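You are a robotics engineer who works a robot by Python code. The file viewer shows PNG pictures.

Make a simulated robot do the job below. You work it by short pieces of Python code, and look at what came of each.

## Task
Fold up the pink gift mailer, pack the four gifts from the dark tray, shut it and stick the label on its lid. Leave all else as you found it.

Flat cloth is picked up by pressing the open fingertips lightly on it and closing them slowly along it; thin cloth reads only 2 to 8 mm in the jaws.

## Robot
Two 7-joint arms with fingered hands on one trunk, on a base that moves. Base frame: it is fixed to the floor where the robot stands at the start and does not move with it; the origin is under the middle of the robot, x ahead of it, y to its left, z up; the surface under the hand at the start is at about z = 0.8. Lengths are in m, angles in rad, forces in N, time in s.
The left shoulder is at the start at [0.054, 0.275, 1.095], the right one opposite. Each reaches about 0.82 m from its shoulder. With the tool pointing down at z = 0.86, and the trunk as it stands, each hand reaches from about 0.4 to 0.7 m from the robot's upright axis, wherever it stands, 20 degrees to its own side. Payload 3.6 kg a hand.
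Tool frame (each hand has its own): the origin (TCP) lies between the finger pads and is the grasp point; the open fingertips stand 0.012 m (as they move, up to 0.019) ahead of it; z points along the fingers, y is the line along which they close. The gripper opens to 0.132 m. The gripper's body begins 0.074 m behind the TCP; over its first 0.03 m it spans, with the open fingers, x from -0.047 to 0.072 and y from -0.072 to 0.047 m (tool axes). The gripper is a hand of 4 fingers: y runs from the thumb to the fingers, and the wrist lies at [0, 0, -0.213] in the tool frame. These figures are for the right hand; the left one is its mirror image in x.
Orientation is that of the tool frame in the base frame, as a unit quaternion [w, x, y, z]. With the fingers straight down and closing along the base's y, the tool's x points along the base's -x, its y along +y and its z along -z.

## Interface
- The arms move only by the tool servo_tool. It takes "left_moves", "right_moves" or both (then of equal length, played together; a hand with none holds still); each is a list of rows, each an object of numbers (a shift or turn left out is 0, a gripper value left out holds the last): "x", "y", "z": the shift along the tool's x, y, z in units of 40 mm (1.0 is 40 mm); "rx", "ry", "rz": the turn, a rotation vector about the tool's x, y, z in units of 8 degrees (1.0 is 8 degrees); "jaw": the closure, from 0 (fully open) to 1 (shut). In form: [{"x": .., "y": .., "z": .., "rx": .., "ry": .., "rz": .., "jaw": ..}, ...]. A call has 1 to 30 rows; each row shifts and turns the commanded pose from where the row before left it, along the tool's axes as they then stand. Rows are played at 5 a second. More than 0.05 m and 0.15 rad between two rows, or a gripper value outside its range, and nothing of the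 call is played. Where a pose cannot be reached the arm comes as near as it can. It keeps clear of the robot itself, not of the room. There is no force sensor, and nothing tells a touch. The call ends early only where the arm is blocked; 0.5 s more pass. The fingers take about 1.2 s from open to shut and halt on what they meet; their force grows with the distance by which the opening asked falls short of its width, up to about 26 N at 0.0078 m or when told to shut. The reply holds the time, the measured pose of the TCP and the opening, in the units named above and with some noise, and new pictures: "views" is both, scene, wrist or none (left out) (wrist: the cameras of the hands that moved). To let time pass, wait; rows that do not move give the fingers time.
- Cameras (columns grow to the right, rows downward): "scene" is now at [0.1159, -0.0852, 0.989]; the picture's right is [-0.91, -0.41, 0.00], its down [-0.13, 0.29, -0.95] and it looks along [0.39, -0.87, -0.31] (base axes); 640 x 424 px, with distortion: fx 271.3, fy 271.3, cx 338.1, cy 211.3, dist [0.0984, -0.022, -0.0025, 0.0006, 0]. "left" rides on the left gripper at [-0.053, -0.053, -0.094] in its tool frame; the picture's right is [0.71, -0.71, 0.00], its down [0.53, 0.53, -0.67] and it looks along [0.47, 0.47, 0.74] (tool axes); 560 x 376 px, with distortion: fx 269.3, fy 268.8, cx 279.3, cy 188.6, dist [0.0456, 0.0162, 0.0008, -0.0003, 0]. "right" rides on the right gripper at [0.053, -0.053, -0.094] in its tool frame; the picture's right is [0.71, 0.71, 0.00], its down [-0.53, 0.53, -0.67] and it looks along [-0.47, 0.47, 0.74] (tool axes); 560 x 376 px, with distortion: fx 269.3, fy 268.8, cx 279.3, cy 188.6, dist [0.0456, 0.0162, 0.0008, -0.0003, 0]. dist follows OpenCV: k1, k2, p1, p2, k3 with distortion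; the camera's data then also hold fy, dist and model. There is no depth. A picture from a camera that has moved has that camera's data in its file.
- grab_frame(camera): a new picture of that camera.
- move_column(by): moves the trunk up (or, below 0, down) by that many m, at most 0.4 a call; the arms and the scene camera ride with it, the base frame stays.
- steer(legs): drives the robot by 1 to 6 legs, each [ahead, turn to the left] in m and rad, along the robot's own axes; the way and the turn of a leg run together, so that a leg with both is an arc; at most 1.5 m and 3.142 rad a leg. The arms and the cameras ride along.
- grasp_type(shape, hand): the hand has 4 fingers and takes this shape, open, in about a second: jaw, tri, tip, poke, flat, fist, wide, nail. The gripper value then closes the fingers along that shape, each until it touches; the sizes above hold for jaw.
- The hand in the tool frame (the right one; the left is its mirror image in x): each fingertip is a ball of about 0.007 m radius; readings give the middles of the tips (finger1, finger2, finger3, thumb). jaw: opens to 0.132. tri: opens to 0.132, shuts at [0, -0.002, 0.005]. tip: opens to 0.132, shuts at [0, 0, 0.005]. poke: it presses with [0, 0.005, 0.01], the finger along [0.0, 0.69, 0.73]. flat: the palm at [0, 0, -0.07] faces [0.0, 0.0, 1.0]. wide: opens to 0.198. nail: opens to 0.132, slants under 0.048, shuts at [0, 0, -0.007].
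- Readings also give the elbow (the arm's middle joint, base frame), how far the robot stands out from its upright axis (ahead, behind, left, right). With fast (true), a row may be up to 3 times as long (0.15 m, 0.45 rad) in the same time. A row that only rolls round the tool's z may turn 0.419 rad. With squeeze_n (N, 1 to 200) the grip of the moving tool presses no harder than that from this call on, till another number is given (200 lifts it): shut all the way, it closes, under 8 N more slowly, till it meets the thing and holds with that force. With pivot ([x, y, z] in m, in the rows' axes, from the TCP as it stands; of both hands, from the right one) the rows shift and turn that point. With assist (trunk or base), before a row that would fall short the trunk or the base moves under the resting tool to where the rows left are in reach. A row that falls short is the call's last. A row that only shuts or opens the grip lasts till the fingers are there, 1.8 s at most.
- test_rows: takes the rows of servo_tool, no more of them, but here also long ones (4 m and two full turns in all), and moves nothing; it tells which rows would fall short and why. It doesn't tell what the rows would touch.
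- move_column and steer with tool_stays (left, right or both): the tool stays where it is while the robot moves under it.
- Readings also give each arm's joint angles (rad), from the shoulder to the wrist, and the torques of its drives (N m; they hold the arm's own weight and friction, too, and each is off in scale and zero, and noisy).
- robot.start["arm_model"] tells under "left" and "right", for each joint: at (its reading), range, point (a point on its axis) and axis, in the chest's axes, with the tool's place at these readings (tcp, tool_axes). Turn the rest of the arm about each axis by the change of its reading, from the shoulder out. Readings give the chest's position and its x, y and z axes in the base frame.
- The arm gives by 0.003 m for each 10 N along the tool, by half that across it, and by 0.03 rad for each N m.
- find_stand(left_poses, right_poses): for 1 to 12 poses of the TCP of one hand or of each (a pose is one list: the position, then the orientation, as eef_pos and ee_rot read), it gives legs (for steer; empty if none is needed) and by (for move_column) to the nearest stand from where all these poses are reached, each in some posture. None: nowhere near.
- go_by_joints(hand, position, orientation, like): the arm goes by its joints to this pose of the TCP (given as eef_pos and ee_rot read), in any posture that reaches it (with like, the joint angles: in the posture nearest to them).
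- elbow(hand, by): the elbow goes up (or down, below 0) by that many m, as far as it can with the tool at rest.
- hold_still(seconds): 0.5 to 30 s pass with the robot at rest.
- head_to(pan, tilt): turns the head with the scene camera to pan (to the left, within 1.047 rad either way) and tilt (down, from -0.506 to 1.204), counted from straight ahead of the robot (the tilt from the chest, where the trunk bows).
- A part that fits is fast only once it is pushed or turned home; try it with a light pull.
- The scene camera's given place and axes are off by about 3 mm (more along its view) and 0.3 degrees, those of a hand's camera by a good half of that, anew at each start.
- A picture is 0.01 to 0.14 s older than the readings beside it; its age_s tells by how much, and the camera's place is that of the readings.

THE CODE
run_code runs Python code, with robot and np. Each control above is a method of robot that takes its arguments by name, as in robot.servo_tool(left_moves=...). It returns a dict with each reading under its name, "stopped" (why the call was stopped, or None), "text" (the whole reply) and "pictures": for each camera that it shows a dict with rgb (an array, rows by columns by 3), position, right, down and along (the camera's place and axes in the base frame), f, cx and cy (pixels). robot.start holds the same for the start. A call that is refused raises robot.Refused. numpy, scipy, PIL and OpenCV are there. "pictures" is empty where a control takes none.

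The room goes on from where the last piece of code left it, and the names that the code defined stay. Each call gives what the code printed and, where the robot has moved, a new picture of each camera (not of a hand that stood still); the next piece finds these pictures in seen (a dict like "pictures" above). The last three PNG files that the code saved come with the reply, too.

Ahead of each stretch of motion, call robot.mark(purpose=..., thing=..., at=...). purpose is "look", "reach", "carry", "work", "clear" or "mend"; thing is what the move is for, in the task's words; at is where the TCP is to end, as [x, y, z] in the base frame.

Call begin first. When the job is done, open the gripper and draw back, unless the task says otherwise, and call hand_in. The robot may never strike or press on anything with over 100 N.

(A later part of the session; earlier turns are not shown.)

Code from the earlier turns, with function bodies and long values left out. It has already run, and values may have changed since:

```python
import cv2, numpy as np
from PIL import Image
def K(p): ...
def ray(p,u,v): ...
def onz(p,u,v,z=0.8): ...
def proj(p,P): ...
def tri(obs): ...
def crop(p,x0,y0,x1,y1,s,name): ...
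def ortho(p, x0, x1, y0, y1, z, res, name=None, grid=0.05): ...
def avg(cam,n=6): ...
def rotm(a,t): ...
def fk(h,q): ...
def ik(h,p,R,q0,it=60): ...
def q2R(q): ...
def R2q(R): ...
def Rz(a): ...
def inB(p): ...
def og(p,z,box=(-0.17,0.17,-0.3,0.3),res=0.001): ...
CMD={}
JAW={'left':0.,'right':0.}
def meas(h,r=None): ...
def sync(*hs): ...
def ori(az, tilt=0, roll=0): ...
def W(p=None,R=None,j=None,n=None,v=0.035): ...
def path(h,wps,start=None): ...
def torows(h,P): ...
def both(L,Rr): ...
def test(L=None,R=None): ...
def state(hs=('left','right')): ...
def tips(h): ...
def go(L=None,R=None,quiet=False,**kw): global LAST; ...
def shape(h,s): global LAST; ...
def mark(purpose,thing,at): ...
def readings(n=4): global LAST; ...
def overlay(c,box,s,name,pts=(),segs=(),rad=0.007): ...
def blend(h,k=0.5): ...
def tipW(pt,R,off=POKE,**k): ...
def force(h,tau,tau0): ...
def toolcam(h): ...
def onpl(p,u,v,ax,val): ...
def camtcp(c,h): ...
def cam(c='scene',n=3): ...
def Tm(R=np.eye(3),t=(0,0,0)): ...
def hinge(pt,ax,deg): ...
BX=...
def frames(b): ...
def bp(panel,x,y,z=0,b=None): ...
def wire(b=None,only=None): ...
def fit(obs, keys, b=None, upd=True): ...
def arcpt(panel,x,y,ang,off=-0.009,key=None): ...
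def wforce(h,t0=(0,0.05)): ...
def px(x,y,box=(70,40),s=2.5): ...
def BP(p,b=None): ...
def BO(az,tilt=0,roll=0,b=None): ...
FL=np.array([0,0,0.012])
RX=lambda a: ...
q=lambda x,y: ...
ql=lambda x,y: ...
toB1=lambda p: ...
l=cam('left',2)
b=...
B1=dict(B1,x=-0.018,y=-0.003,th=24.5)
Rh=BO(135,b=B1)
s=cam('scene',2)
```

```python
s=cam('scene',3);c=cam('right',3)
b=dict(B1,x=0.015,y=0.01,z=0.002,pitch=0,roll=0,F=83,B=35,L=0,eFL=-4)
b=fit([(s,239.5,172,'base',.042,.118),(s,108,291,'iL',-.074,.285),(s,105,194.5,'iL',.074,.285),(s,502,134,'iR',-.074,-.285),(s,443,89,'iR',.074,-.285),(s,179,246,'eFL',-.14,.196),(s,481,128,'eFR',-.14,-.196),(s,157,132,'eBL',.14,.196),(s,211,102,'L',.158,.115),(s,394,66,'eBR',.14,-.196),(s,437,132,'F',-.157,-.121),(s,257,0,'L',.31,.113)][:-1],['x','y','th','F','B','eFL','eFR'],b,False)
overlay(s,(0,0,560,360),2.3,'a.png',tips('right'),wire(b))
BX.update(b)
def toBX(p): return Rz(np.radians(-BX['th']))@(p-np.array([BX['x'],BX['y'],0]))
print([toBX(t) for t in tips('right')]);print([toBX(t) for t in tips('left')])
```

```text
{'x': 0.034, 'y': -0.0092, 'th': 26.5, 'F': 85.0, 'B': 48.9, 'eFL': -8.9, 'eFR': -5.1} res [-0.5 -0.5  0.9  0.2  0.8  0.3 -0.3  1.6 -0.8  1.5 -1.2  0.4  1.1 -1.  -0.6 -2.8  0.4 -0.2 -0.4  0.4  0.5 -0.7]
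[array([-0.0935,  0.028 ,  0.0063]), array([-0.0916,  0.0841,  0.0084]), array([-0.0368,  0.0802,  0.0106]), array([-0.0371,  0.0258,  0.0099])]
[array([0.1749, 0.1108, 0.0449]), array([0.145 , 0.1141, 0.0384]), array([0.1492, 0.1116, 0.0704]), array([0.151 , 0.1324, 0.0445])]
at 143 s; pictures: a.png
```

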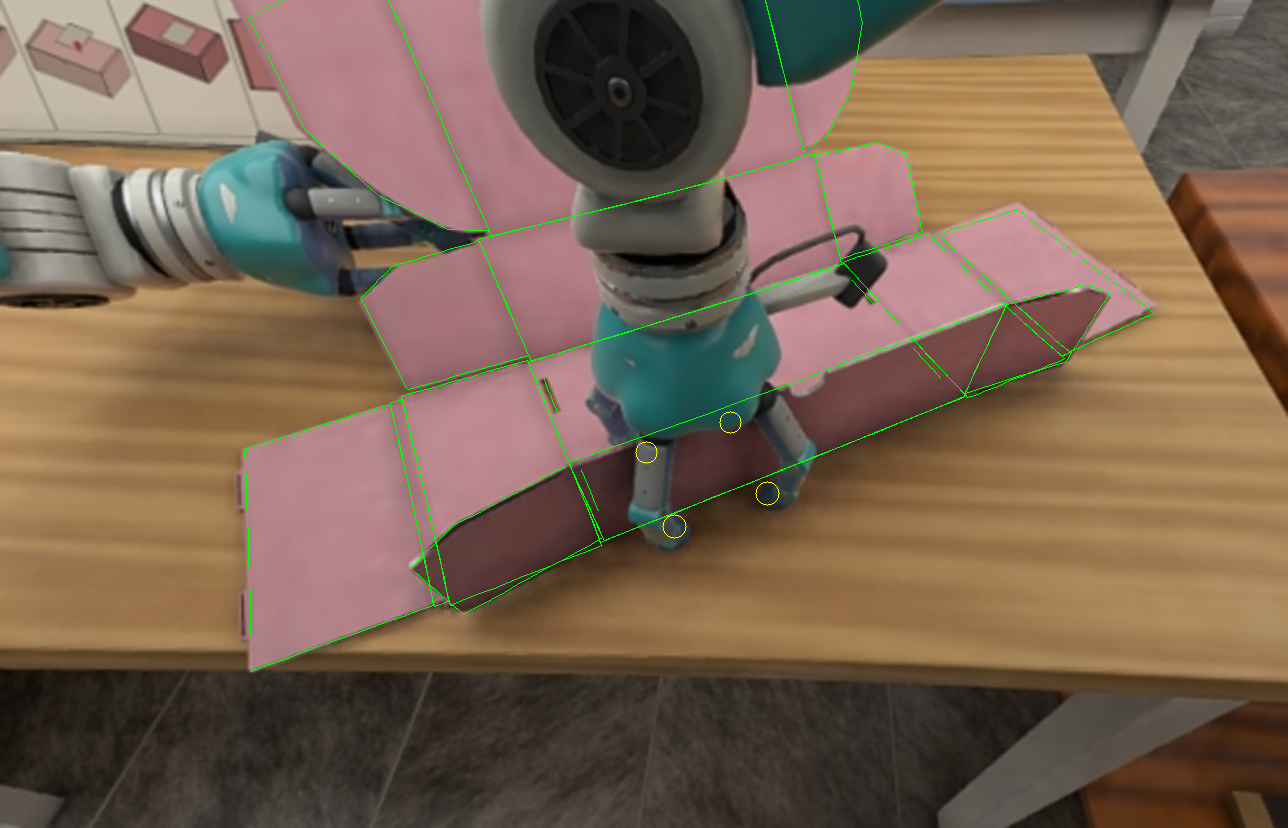

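```python
mark('work','back wall of the pink gift mailer',BP([0.07,0.1,0.085]))
go(L=[tipW(BP([0.158,0.088,0.064]),BO(80,83,-45),FL,n=3),tipW(BP([0.13,0.088,0.083]),BO(80,82,-45),FL,n=2),tipW(BP([0.106,0.088,0.09]),BO(80,81,-45),FL,n=2),tipW(BP([0.0756,0.088,0.087]),BO(80,78,-45),FL,n=3)])
print([toBX(t) for t in tips('left')])
s=cam('scene',3);BX['B']=112
overlay(s,(0,0,560,360),2.3,'a.png',tips('left'),wire());
```

```text
["left joints allow a turn about the tool's z of: [2.269, -5.061]"]
left p [0.0593 0.1135 0.091 ] err mm [ 0.2 -1.1  1.5] rot err deg [-0.  -0.1  0.3] gap 0.1261 flat
   q [0.803, 0.913, -1.417, 1.414, 0.211, 0.614, -1.573] tau [9.86, 6.89, 3.45, 1.52, 0.01, 0.84, -0.02] elbow [-0.1844  0.4536  0.3113]
[array([0.0873, 0.0876, 0.0766]), array([0.0575, 0.0918, 0.0699]), array([0.0622, 0.0857, 0.1009]), array([0.0655, 0.1074, 0.0795])]
at 145 s; pictures: scene, left, a.png
```

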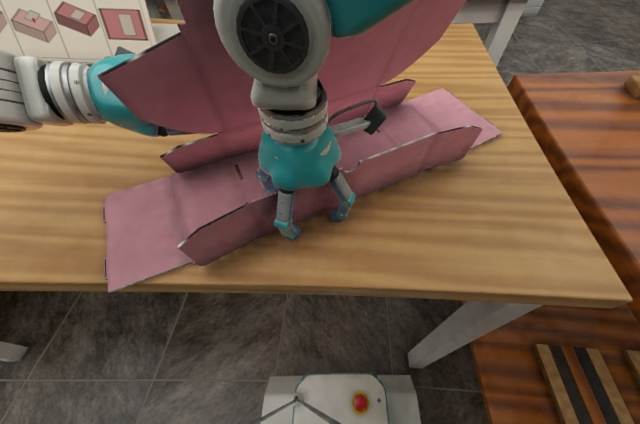

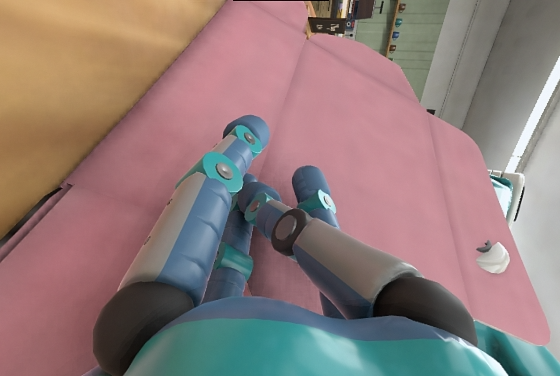

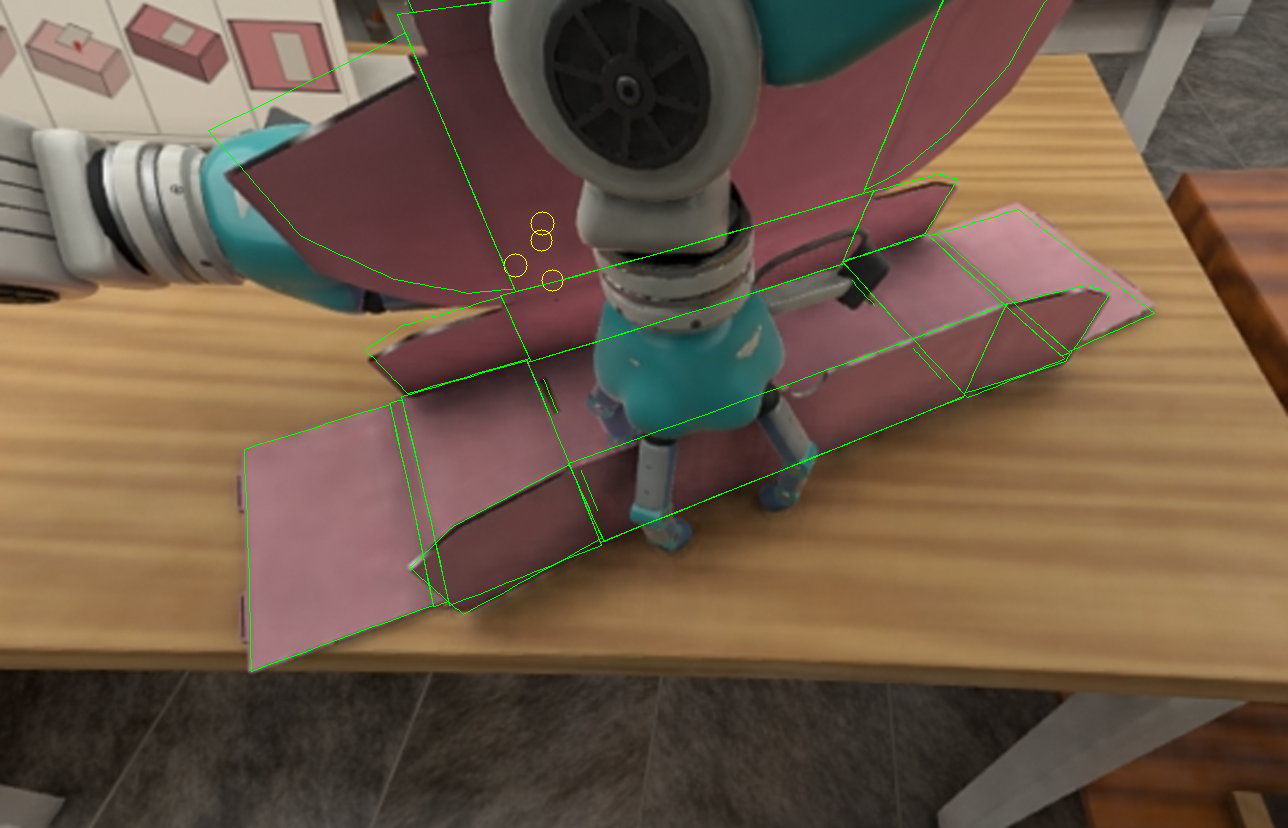

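```python
go(L=[tipW(BP([0.065,0.088,0.080]),BO(80,77,-45),FL,n=2),tipW(BP([0.054,0.088,0.070]),BO(80,76,-45),FL,n=2)])
print([toBX(t) for t in tips('left')])
s=cam('scene',3);BX['B']=137;BX['L']=-25
overlay(s,(0,0,560,360),2.3,'a.png',tips('left'),wire());
l=cam('left',3);overlay(l,(0,0,560,376),2,'b.png',tips('left'),wire(only=['B','L','eBL','eBR','dR','T']));
```

```text
["left joints allow a turn about the tool's z of: [2.269, -5.236]"]
left p [0.0422 0.1045 0.0776] err mm [ 2.4 -0.3  4.7] rot err deg [-0.   0.1  0.2] gap 0.1261 flat
   q [0.785, 0.915, -1.443, 1.466, 0.234, 0.55, -1.623] tau [6.78, 5.58, 0.53, 1.69, -0.61, 0.18, -0.2] elbow [-0.1908  0.4561  0.3045]
[array([0.068 , 0.0877, 0.0628]), array([0.0423, 0.0916, 0.0606]), array([0.0428, 0.085 , 0.087 ]), array([0.0478, 0.1042, 0.0675])]
at 147 s; pictures: scene, left, a.png, b.png
```

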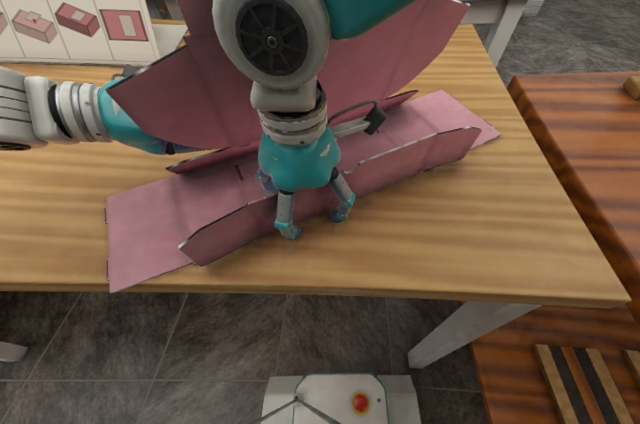

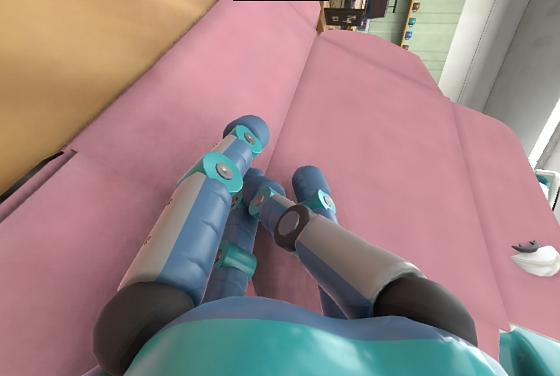

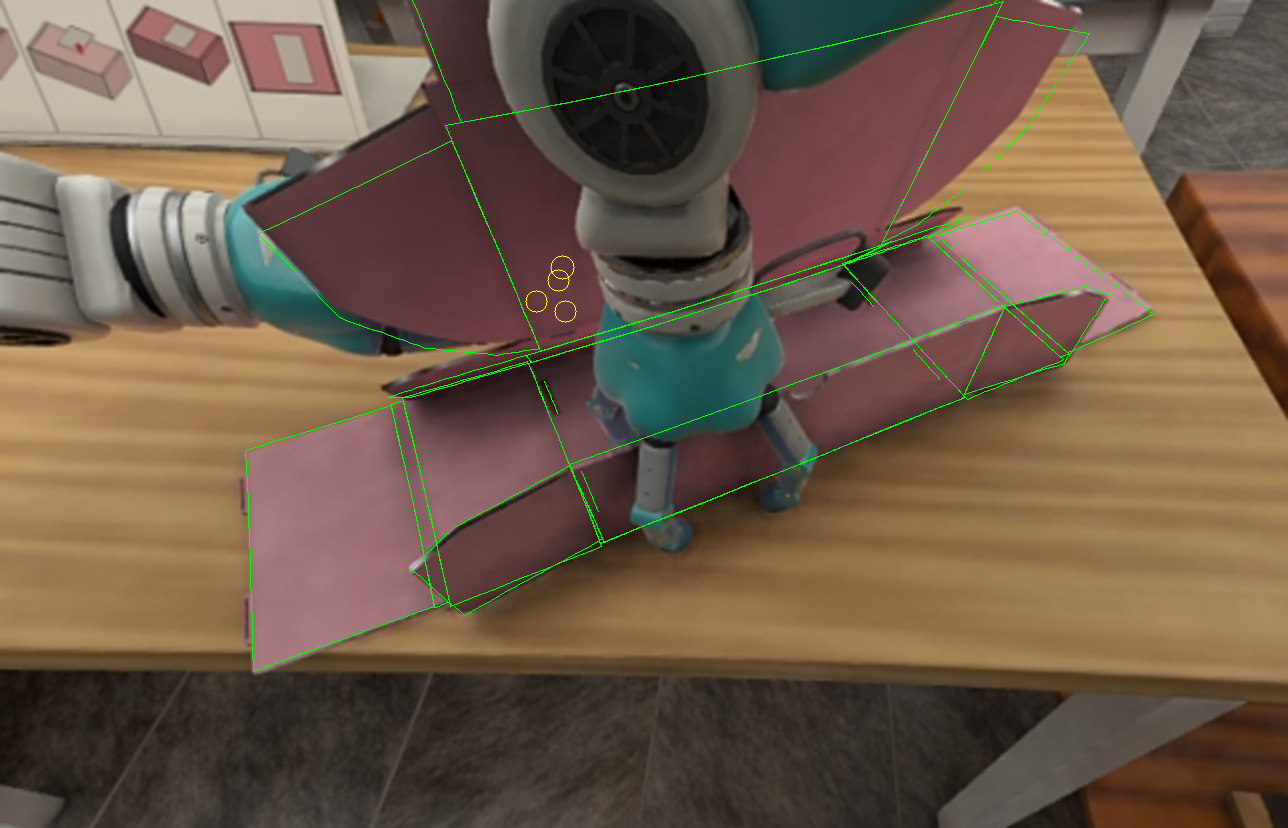

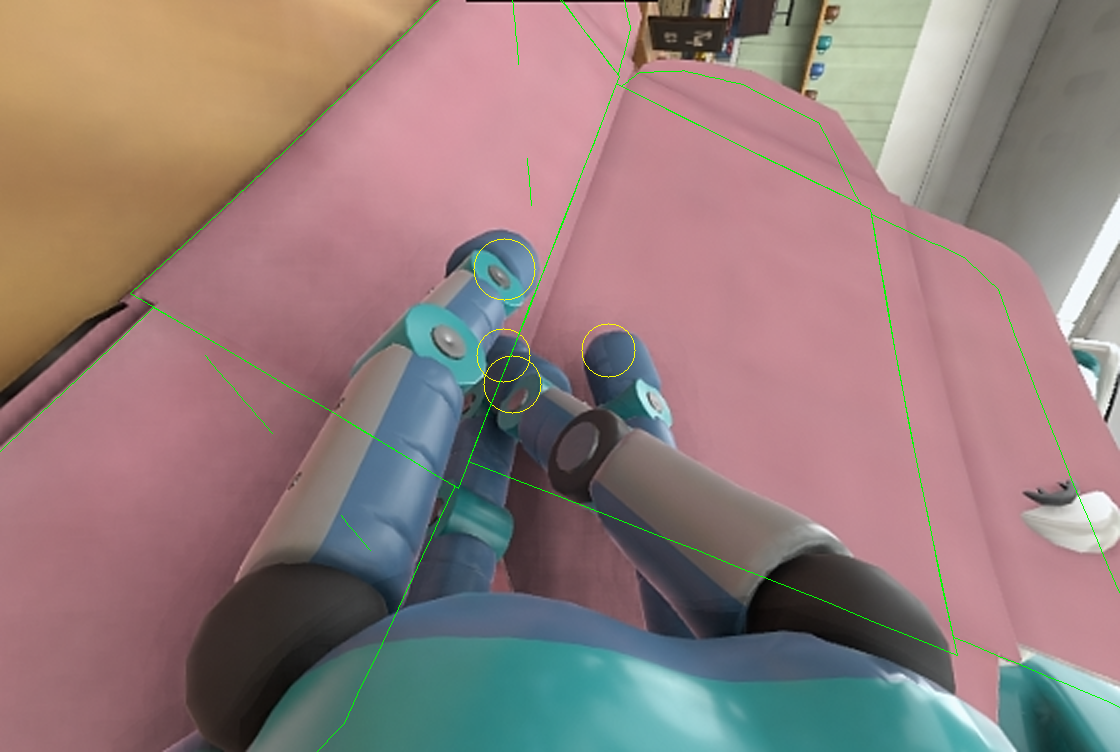

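```python
for i in range(4):
    LAST=dict(robot.hold_still(seconds=6.0));print(LAST['left_joint torques'],toBX(tips('left')[1]))
mark('clear','back wall of the pink gift mailer',BP([0.16,0.1,0.085]))
go(L=[tipW(BP([0.08,0.088,0.087]),BO(80,77,-45),FL,n=2),tipW(BP([0.11,0.088,0.09]),BO(80,78,-45),FL,n=2),tipW(BP([0.15,0.10,0.085]),BO(80,78,-45),FL,n=3)])
LAST=dict(robot.hold_still(seconds=1.0))
s=cam('scene',3);BX['B']=88;BX['L']=-12
overlay(s,(0,0,560,360),2.3,'a.png',tips('left'),wire());
l=cam('left',3);overlay(l,(0,0,560,376),2,'b.png',tips('left'),wire(only=['B','L','eBL','eBR','dR','T']));
```

```text
[8.12, 5.82, 1.23, 1.35, -0.41, 0.45, -0.05] [0.0418 0.0929 0.0601]
[8.03, 6.07, 1.08, 1.31, -0.45, 0.43, -0.09] [0.0416 0.093  0.0611]
[7.67, 5.72, 1.67, 1.08, -0.3, 0.33, -0.15] [0.0417 0.0931 0.0613]
[8.0, 5.78, 0.99, 1.34, -0.46, 0.35, -0.05] [0.0427 0.0931 0.0615]
["left joints allow a turn about the tool's z of: [1.92, -4.887]"]
left p [0.1208 0.1587 0.0867] err mm [ 0.5  0.3 -0.8] rot err deg [-0.1  0.1 -0. ] gap 0.1261 flat
   q [0.892, 0.805, -1.47, 1.0, 0.19, 0.906, -1.459] tau [12.67, 7.63, 4.05, -1.07, 0.34, 0.45, -0.05] elbow [-0.1571  0.4196  0.3114]
at 174 s; pictures: scene, left, a.png, b.png
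```

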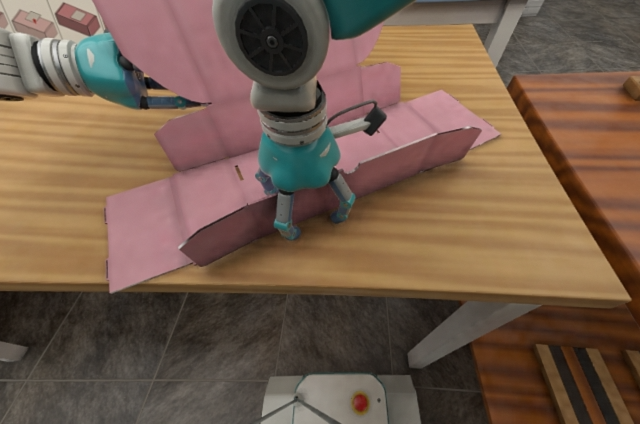

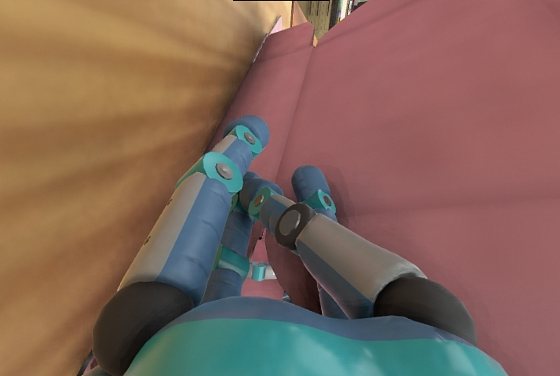

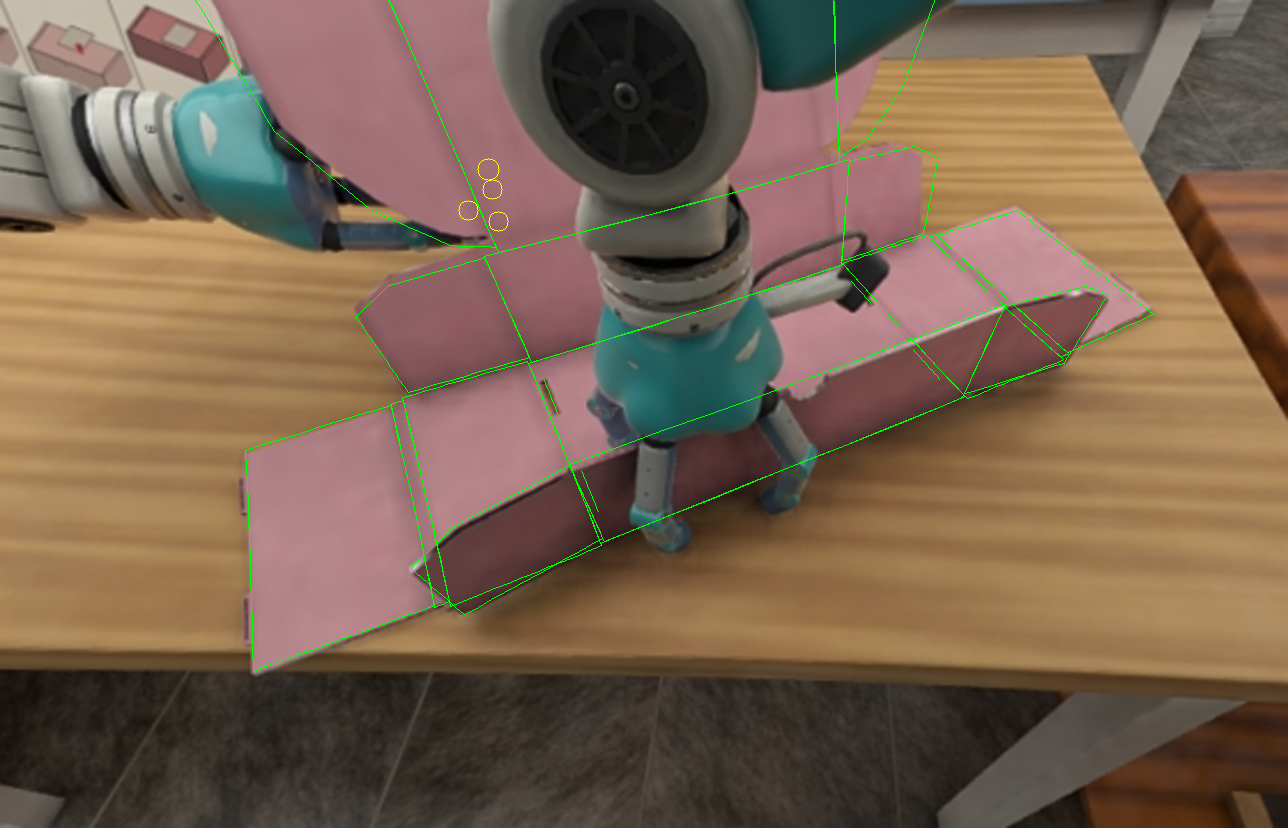

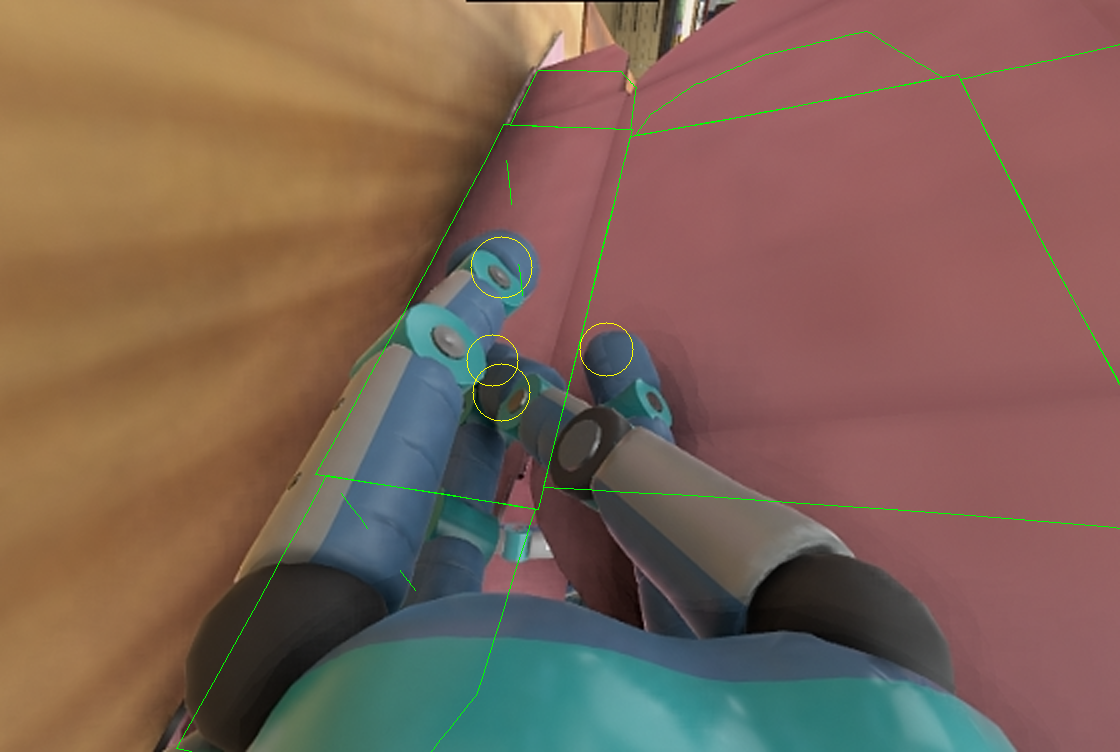

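```python
q=lambda x,y:px(x,y,(0,0),2.3)
BX.update(B=73,L=-20,eBR=-8)
fit([(s,*q(356,306),'eBL',.14,.196),(s,*q(487,241),'L',.159,.115),(s,*q(921,152),'eBR',.14,-.196),(s,*q(824,149),'L',.159,-.115),(l,*ql(630,92),'L',.159,-.115),(l,*ql(612,44),'eBR',.14,-.196),(s,*q(273,102),'dL',.19,.162),(s,*q(217,0),'dL',.228,.182)][:-2]+[(l,*ql(1120,394),'L',.24,.113)][:0],['B','eBL','eBR'])
for Lg in [-15,-25,-35]:
    b=dict(BX,L=Lg);print(Lg,[ (np.linalg.inv(frames(b)['L'])@np.r_[t,1])[:3] for t in tips('left')[2:3]])
ims=[overlay(l,(0,0,560,376),1.2,None,tips('left'),wire(dict(BX,L=Lg),only=['B','L','eBL','eBR','dR','T'])) for Lg in [-10,-17,-24,-31]]
Image.fromarray(np.vstack([np.hstack(ims[:2]),np.hstack(ims[2:])])).save('a.png')
c=cam('right',3);overlay(c,(0,0,560,376),2,'b.png',[],wire());
```

```text
{'B': 71.6, 'eBL': 3.9, 'eBR': 0.4} res [-0.5  0.   0.  -2.4  1.4 -0.2  0.4  0.2 -0.1  0.   3.  -0.6]
-15 [array([ 0.1927,  0.0991, -0.017 ])]
-25 [array([ 0.1951,  0.0991, -0.0105])]
-35 [array([ 0.1964,  0.0991, -0.0037])]
at 174 s; pictures: a.png, b.png
```

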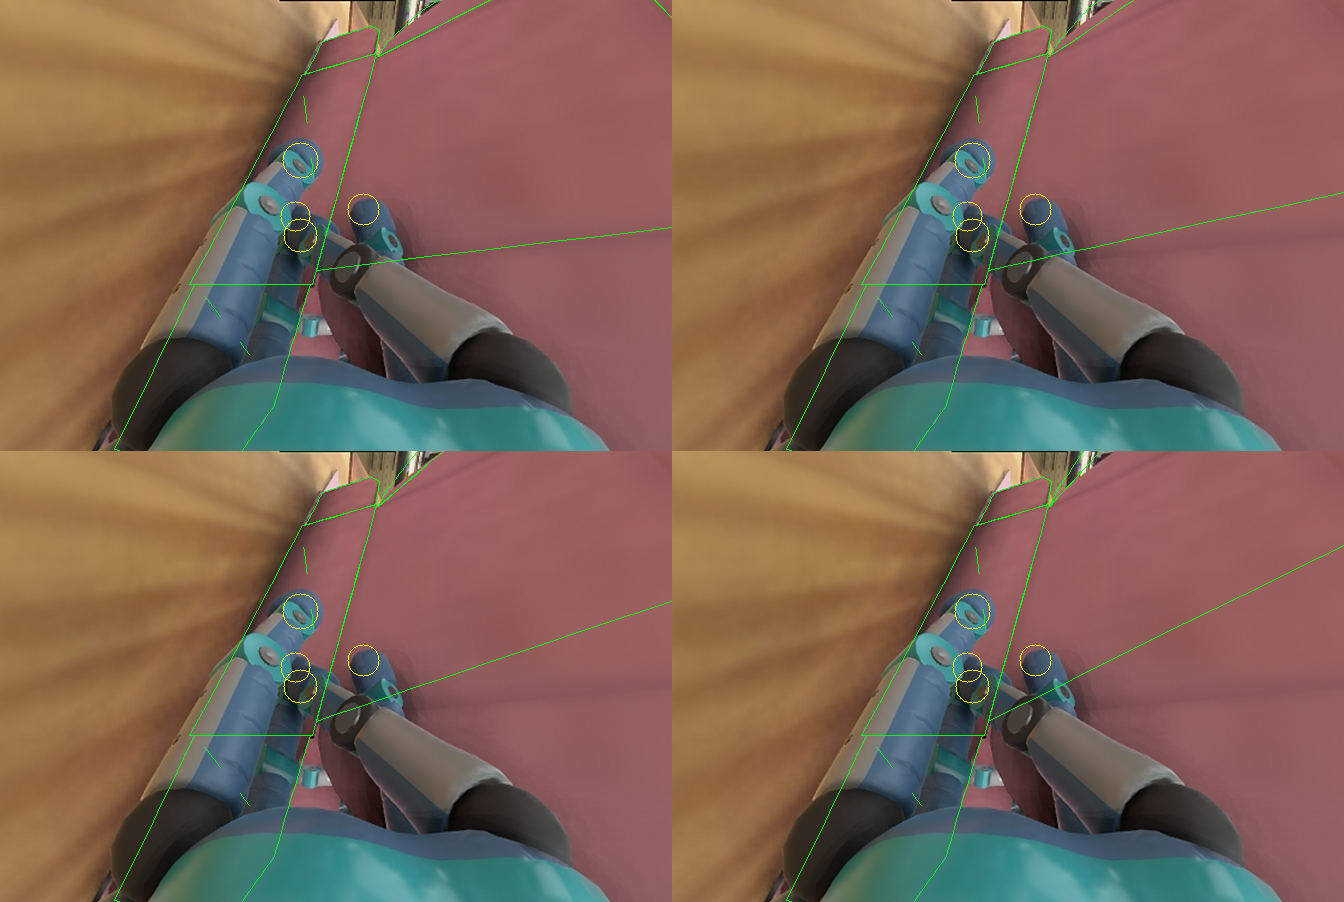

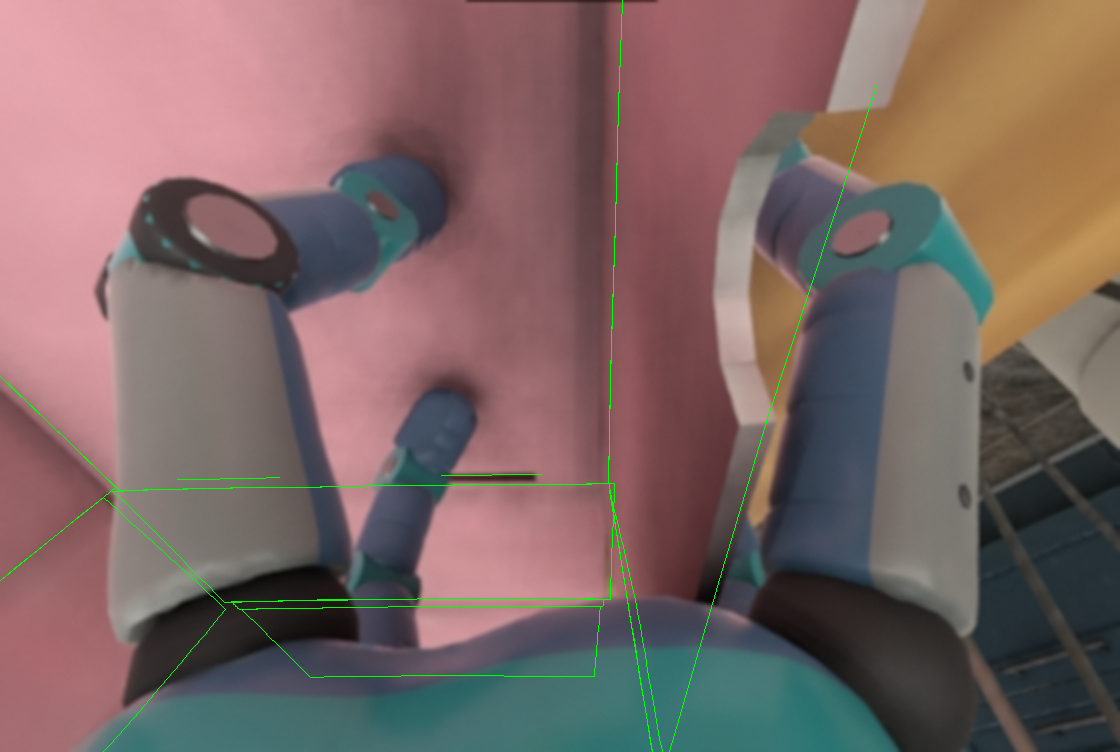

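```python
BX.update(L=-10,eBL=2,eBR=0)
B2=dict(BX,x=-0.055,y=-0.02,th=-2.0)
mark('carry','the pink gift mailer, to the table edge',BP([-0.084,0.054,0.056],dict(B2,x=-0.105)))
go(L=[tipW(BP([0.175,0.13,0.08]),BO(80,78,-45),FL,n=4)],R=[W(BP([-0.066,0.054,0.03]),BO(135),n=2),W(BP([-0.084,0.054,0.055]),j=0.55,n=2),W(j=1.0,n=3),W(n=1)],squeeze_n=20,quiet=True)
Rr=[]
for f in [0.33,0.66,1]:
    b=dict(BX,**{k:BX[k]+(B2[k]-BX[k])*f for k in ['x','y','th']});Rr.append(W(BP([-0.084,0.054,0.056],b),BO(135,b=b),n=3))
go(R=Rr)
r=robot.steer(legs=[[-0.05,0]]);LAST=dict(r);print(r['robot x, y, heading'],r['stopped']);sync();state()
```

```text
["left joints allow a turn about the tool's z of: [1.745, -4.712]", "right joints allow a turn about the tool's z of: [1.047, -4.887]"]
["right joints allow a turn about the tool's z of: [0.698, -5.585]"]
right p [-0.1393  0.035   0.0556] err mm [-2.3 -1.9 -0.4] rot err deg [-0.1 -0.3 -0.3] gap 0.0189 jaw
   q [1.478, 0.059, -1.73, 1.609, -1.773, 1.157, 2.717] tau [11.41, 3.16, 5.24, 0.06, 0.1, 0.0, 0.05] elbow [-0.0842 -0.2199  0.3911]
[-0.1969, -0.6343, -0.276] None
left p [0.0798 0.1978 0.0828] err mm [0. 0. 0.] rot err deg [0. 0. 0.] gap 0.1261 flat
   q [0.885, 0.791, -1.466, 0.843, 0.171, 1.047, -1.435] tau [13.1, 7.92, 3.85, -1.29, 0.41, 0.42, -0.08] elbow [-0.2092  0.4182  0.3029]
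right p [-0.1888  0.0351  0.0547] err mm [0. 0. 0.] rot err deg [0. 0. 0.] gap 0.0188 jaw
   q [1.477, 0.059, -1.73, 1.607, -1.773, 1.157, 2.716] tau [11.77, 2.75, 5.37, -0.03, 0.21, -0.03, -0.09] elbow [-0.1342 -0.2194  0.3925]
at 182 s; pictures: scene, right, left
```

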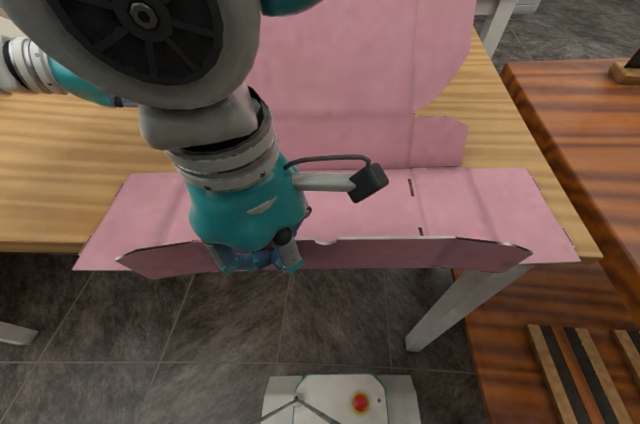

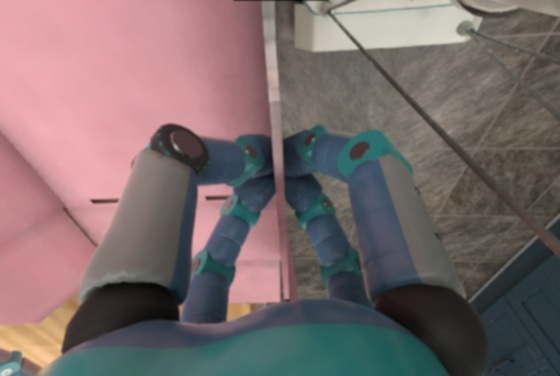

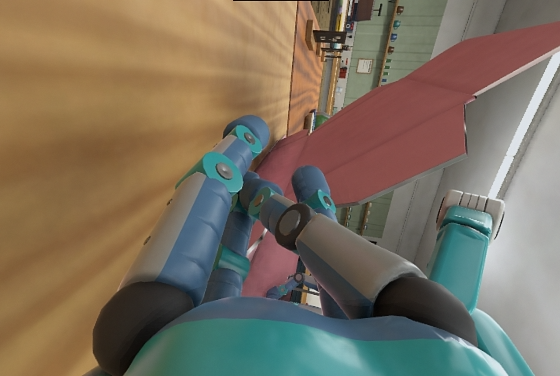

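```python
s=cam('scene',3);l=cam('left',3)
BX.update(x=-0.105,y=-0.02,th=-2,T=-10)
fit([(s,411.5,187.5,'base',.042,-.118),(s,72,270,'iL',-.074,.285),(s,130,174,'iL',.074,.285),(s,581,261,'iR',-.074,-.285),(s,525,169,'iR',.074,-.285),(s,115,260,'eFL',-.14,.196),(s,532,252,'eFR',-.14,-.196),(s,456,237,'F',-.157,-.121),(s,468,125,'eBR',.14,-.196),(s,415,113,'L',.158,-.115),(l,467,155,'dL',.281,.182),(l,466,102,'L',.31,.113),(l,382,83,'L',.31,-.113),(l,463,42,'T',.378,-.102)],['x','y','th','F','B','L','T','eFL','eFR','eBR','dL'])
overlay(s,(0,0,640,360),2,'a.png',tips('right'),wire());overlay(l,(0,0,560,376),2,'b.png',tips('left'),wire());
print([toBX(t) for t in tips('left')],toBX(meas('right')[0]))
```

```text
{'x': -0.1057, 'y': -0.0201, 'th': 0.7, 'F': 86.1, 'B': 60.4, 'L': -8.8, 'T': -2.8, 'eFL': -7.8, 'eFR': -5.9, 'eBR': -2.2, 'dL': -0.5} res [-0.1  0.4  0.2 -0.5  0.8 -1.2 -1.6  1.6 -0.8 -0.  -0.6 -0.2  2.  -0.3  0.9 -0.2  0.  -0.2 -3.4  0.  -6.9  0.6  2.2 -0.2 18.5 -3.7 -6.2  0.5]
[array([0.2018, 0.2101, 0.0683]), array([0.1742, 0.2015, 0.0638]), array([0.18  , 0.1976, 0.0928]), array([0.1738, 0.2171, 0.0708])] [-0.0824  0.0562  0.0547]
at 182 s; pictures: a.png, b.png
```

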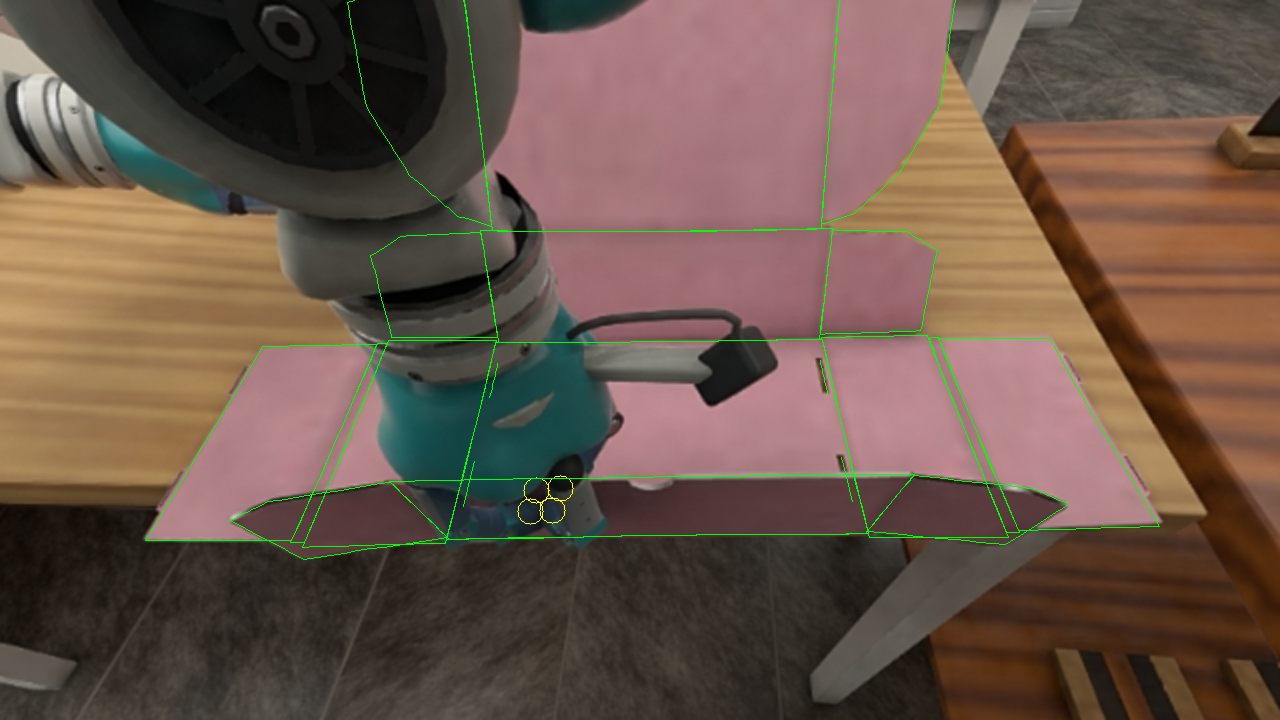

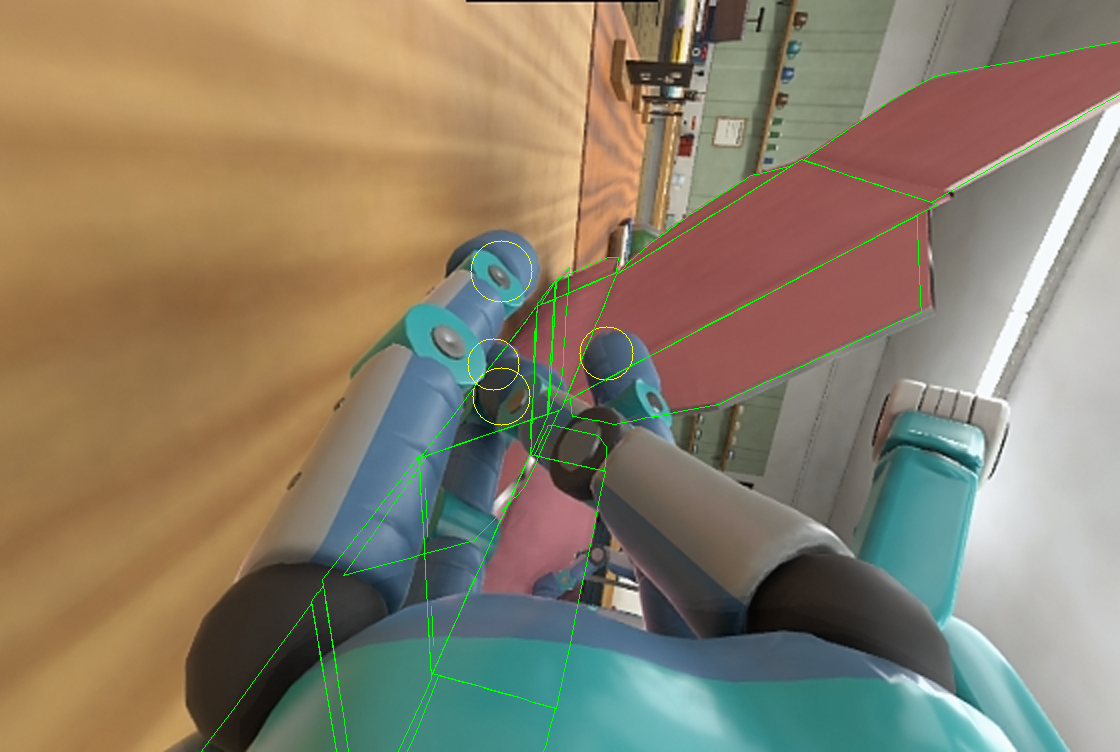

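```python
LAST=dict(robot.hold_still(seconds=5.0));l2=cam('left',3)
d=np.abs(l2['rgb'].astype(int)-l['rgb']).sum(2).clip(0,255).astype(np.uint8)
Image.fromarray(np.hstack([l2['rgb'],np.dstack([d]*3)])).save('a.png')
```

```text
at 187 s; pictures: scene, a.png
```

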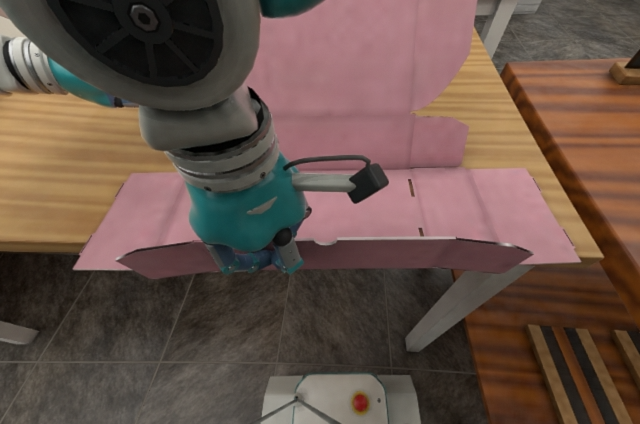

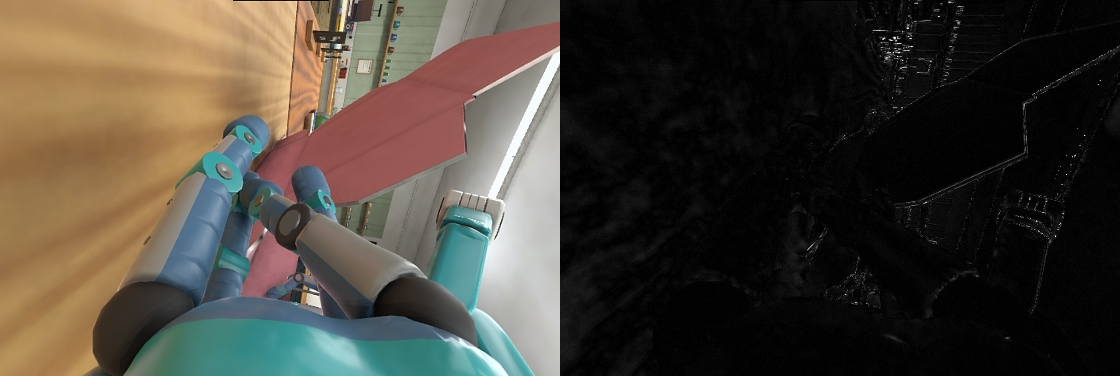

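```python
mark('reach','base and left back ear of the mailer',BP([0.012,-0.05,0.01]))
Lo=BO(85,78,-45)
L=[tipW(BP([0.17,0.20,0.06]),BO(70,78,-45),FL,n=7),tipW(BP([0.145,0.172,0.041]),Lo,FL,n=7)]
Rr=[W(j=0.55,n=3),W(BP([-0.083,0.056,0.12]),n=3),W(n=1),W(BP([-0.03,0.0,0.125]),BO(150),j=0.4,n=3),W(BP([0.010,-0.05,0.10]),BO(135),j=0.15,n=3),W(BP([0.012,-0.05,0.03]),j=0.0,n=4)]
Rr[3]['R']=BO(135)
go(L,Rr)
s=cam('scene',3);overlay(s,(0,0,640,360),2,'a.png',np.r_[tips('right'),tips('left')],wire());
```

```text
['left hand out of reach, approached as far as the arm can: row 3 (row 3: the arm is stretched; short by 0.004 m and 0.087 rad)', "left joints allow a turn about the tool's z of: [1.571, -4.363]", "right joints allow a turn about the tool's z of: [0.698, -5.76]"]
left p [0.0742 0.1954 0.0772] err mm [36.1 30.1 33.7] rot err deg [-0.2  0.3 10.2] gap 0.1261 flat
   q [0.944, 0.447, -1.503, 0.122, 0.068, 1.567, -1.381] tau [13.9, 7.18, 1.05, -2.36, 0.54, 0.44, -0.07] elbow [-0.1794  0.3178  0.2758]
right p [-0.1889  0.0362  0.0538] err mm [-95.7 106.2  23.8] rot err deg [-0.1 -0.2 -3. ] gap 0.0601 jaw
   q [1.477, 0.059, -1.73, 1.606, -1.773, 1.157, 2.714] tau [12.25, 3.06, 5.36, 0.22, 0.13, -0.01, -0.04] elbow [-0.135  -0.2192  0.3923]
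at 189 s; pictures: scene, right, left, a.png
```

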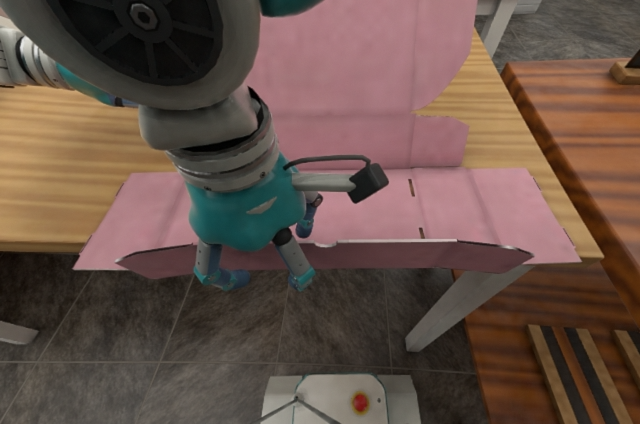

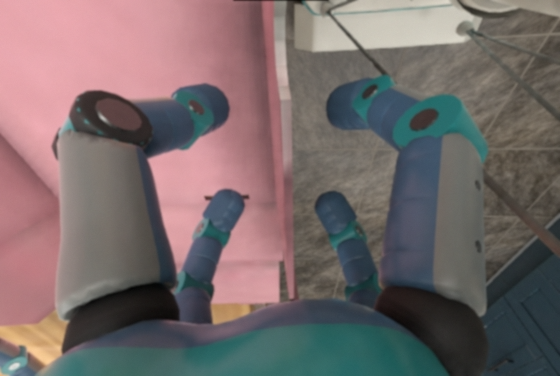

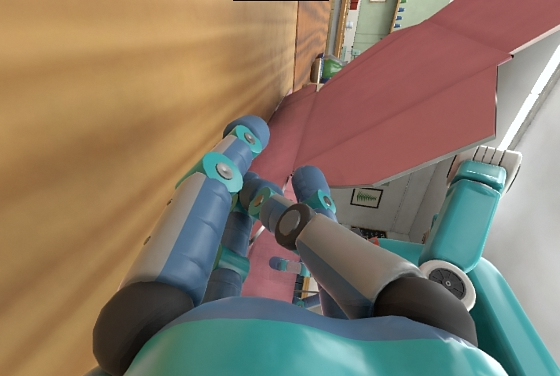

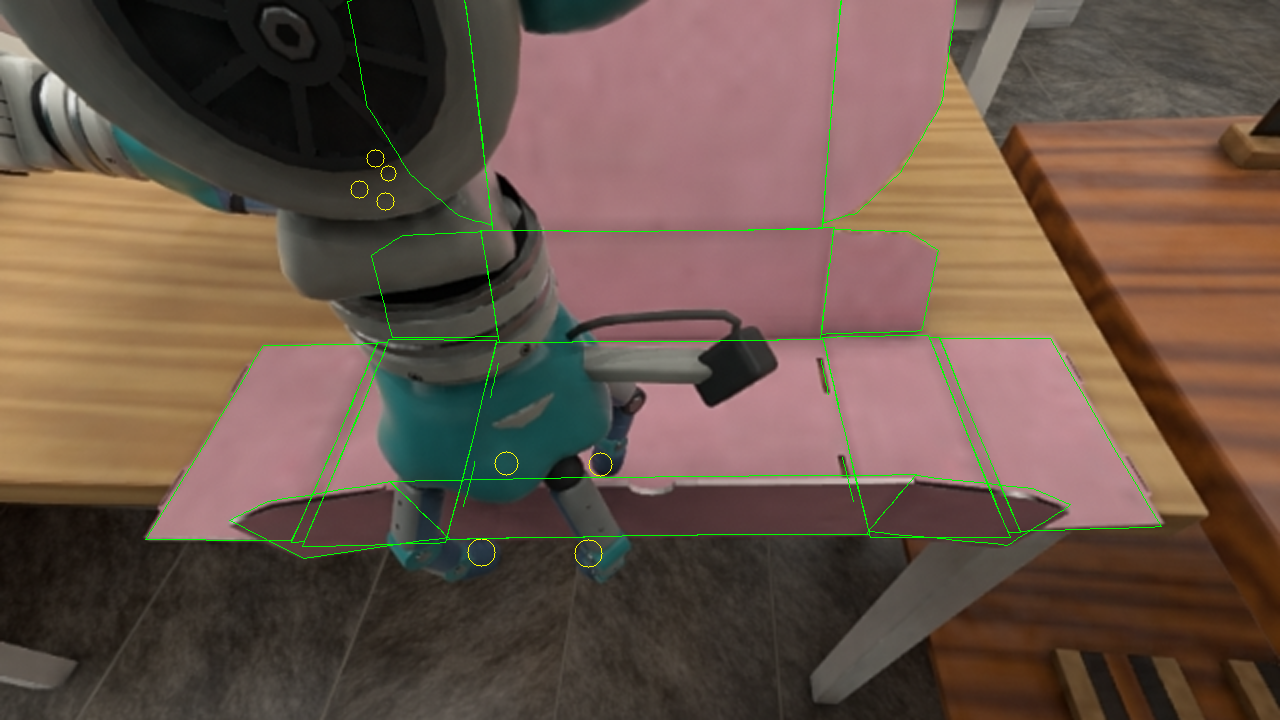

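```python
def go(L=None,R=None,quiet=False,check=True,**kw):
    global LAST
    PP,n=both(L,R);k=int(np.ceil(n/30));m=int(np.ceil(n/k))
    if check:
        idx=sorted(set(np.linspace(0,n-1,min(n,30)).round().astype(int)))
        t=robot.test_rows(**{h+'_moves':torows(h,[PP[h][i] for i in idx]) for h in PP})['text']
        if not t.startswith('every row is in reach'): print(n,'rows',t);raise RuntimeError('not in reach')
    for i in range(0,n,m):
        r=robot.servo_tool(**{h+'_moves':torows(h,PP[h][i:i+m]) for h in PP},**kw);LAST=dict(r)
        for h in PP:
            e=PP[h][i:i+m][-1];CMD[h]=(e[0],e[1]);JAW[h]=e[2]
        extra=[l for l in r['text'].split('\n') if not l.startswith(('time','left_','right_','trunk t','robot x','stands','chest','head','left joints allow','right joints allow'))]
        if extra: print(extra)
        if r['stopped'] or any('out of reach' in l for l in extra):
            print('STOPPED',r['stopped']);state(PP.keys());sync(*PP.keys());raise RuntimeError('stopped')
    if not quiet: state(PP.keys())
    return True
JAW['right']=0.55
r=robot.move_column(by=-0.07,tool_stays='both');LAST=dict(r);print(r['stopped'],r['chest position']);sync();state()
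Lo=BO(86,78,-45)
A=lambda p,R=None,n=2:tipW(BP(p),Lo if R is None else R,FL,n=n)
test(L=[A([0.145,0.172,0.041]),A([0.089,0.168,0.051]),A([0.044,0.087,0.066]),A([0.0,0.215,0.06]),A([-0.125,0.215,0.045],BO(95,78,-45)),A([-0.025,0.089,0.04],BO(95,78,-45))])
```

```text
None [-0.1936, -0.6343, 1.2331]
left p [0.075  0.1962 0.0772] err mm [0. 0. 0.] rot err deg [0. 0. 0.] gap 0.1261 flat
   q [0.951, 0.415, -1.504, 0.047, 0.07, 1.609, -1.372] tau [13.69, 6.73, 0.96, -2.07, 0.52, 0.29, -0.08] elbow [-0.1783  0.3119  0.2681]
right p [-0.189   0.0358  0.0542] err mm [0. 0. 0.] rot err deg [0. 0. 0.] gap 0.0605 jaw
   q [1.484, 0.065, -1.724, 1.614, -1.77, 1.161, 2.717] tau [12.09, 2.85, 5.36, 0.09, 0.1, -0.03, -0.02] elbow [-0.1368 -0.2227  0.3895]
20 rows: left hand would fall short: row 2 (row 2: the arm is stretched; short by 0.029 m and 0.087 rad; another posture of the arm reaches the last pose; with assist the robot looks for a place from which the rows are in reach)
left fingertips at the last pose, as now bent (base frame): [[0.168, -0.627, 0.827], [0.139, -0.623, 0.821], [0.142, -0.629, 0.851], [0.146, -0.608, 0.829]]
at 190 s; pictures: scene
```

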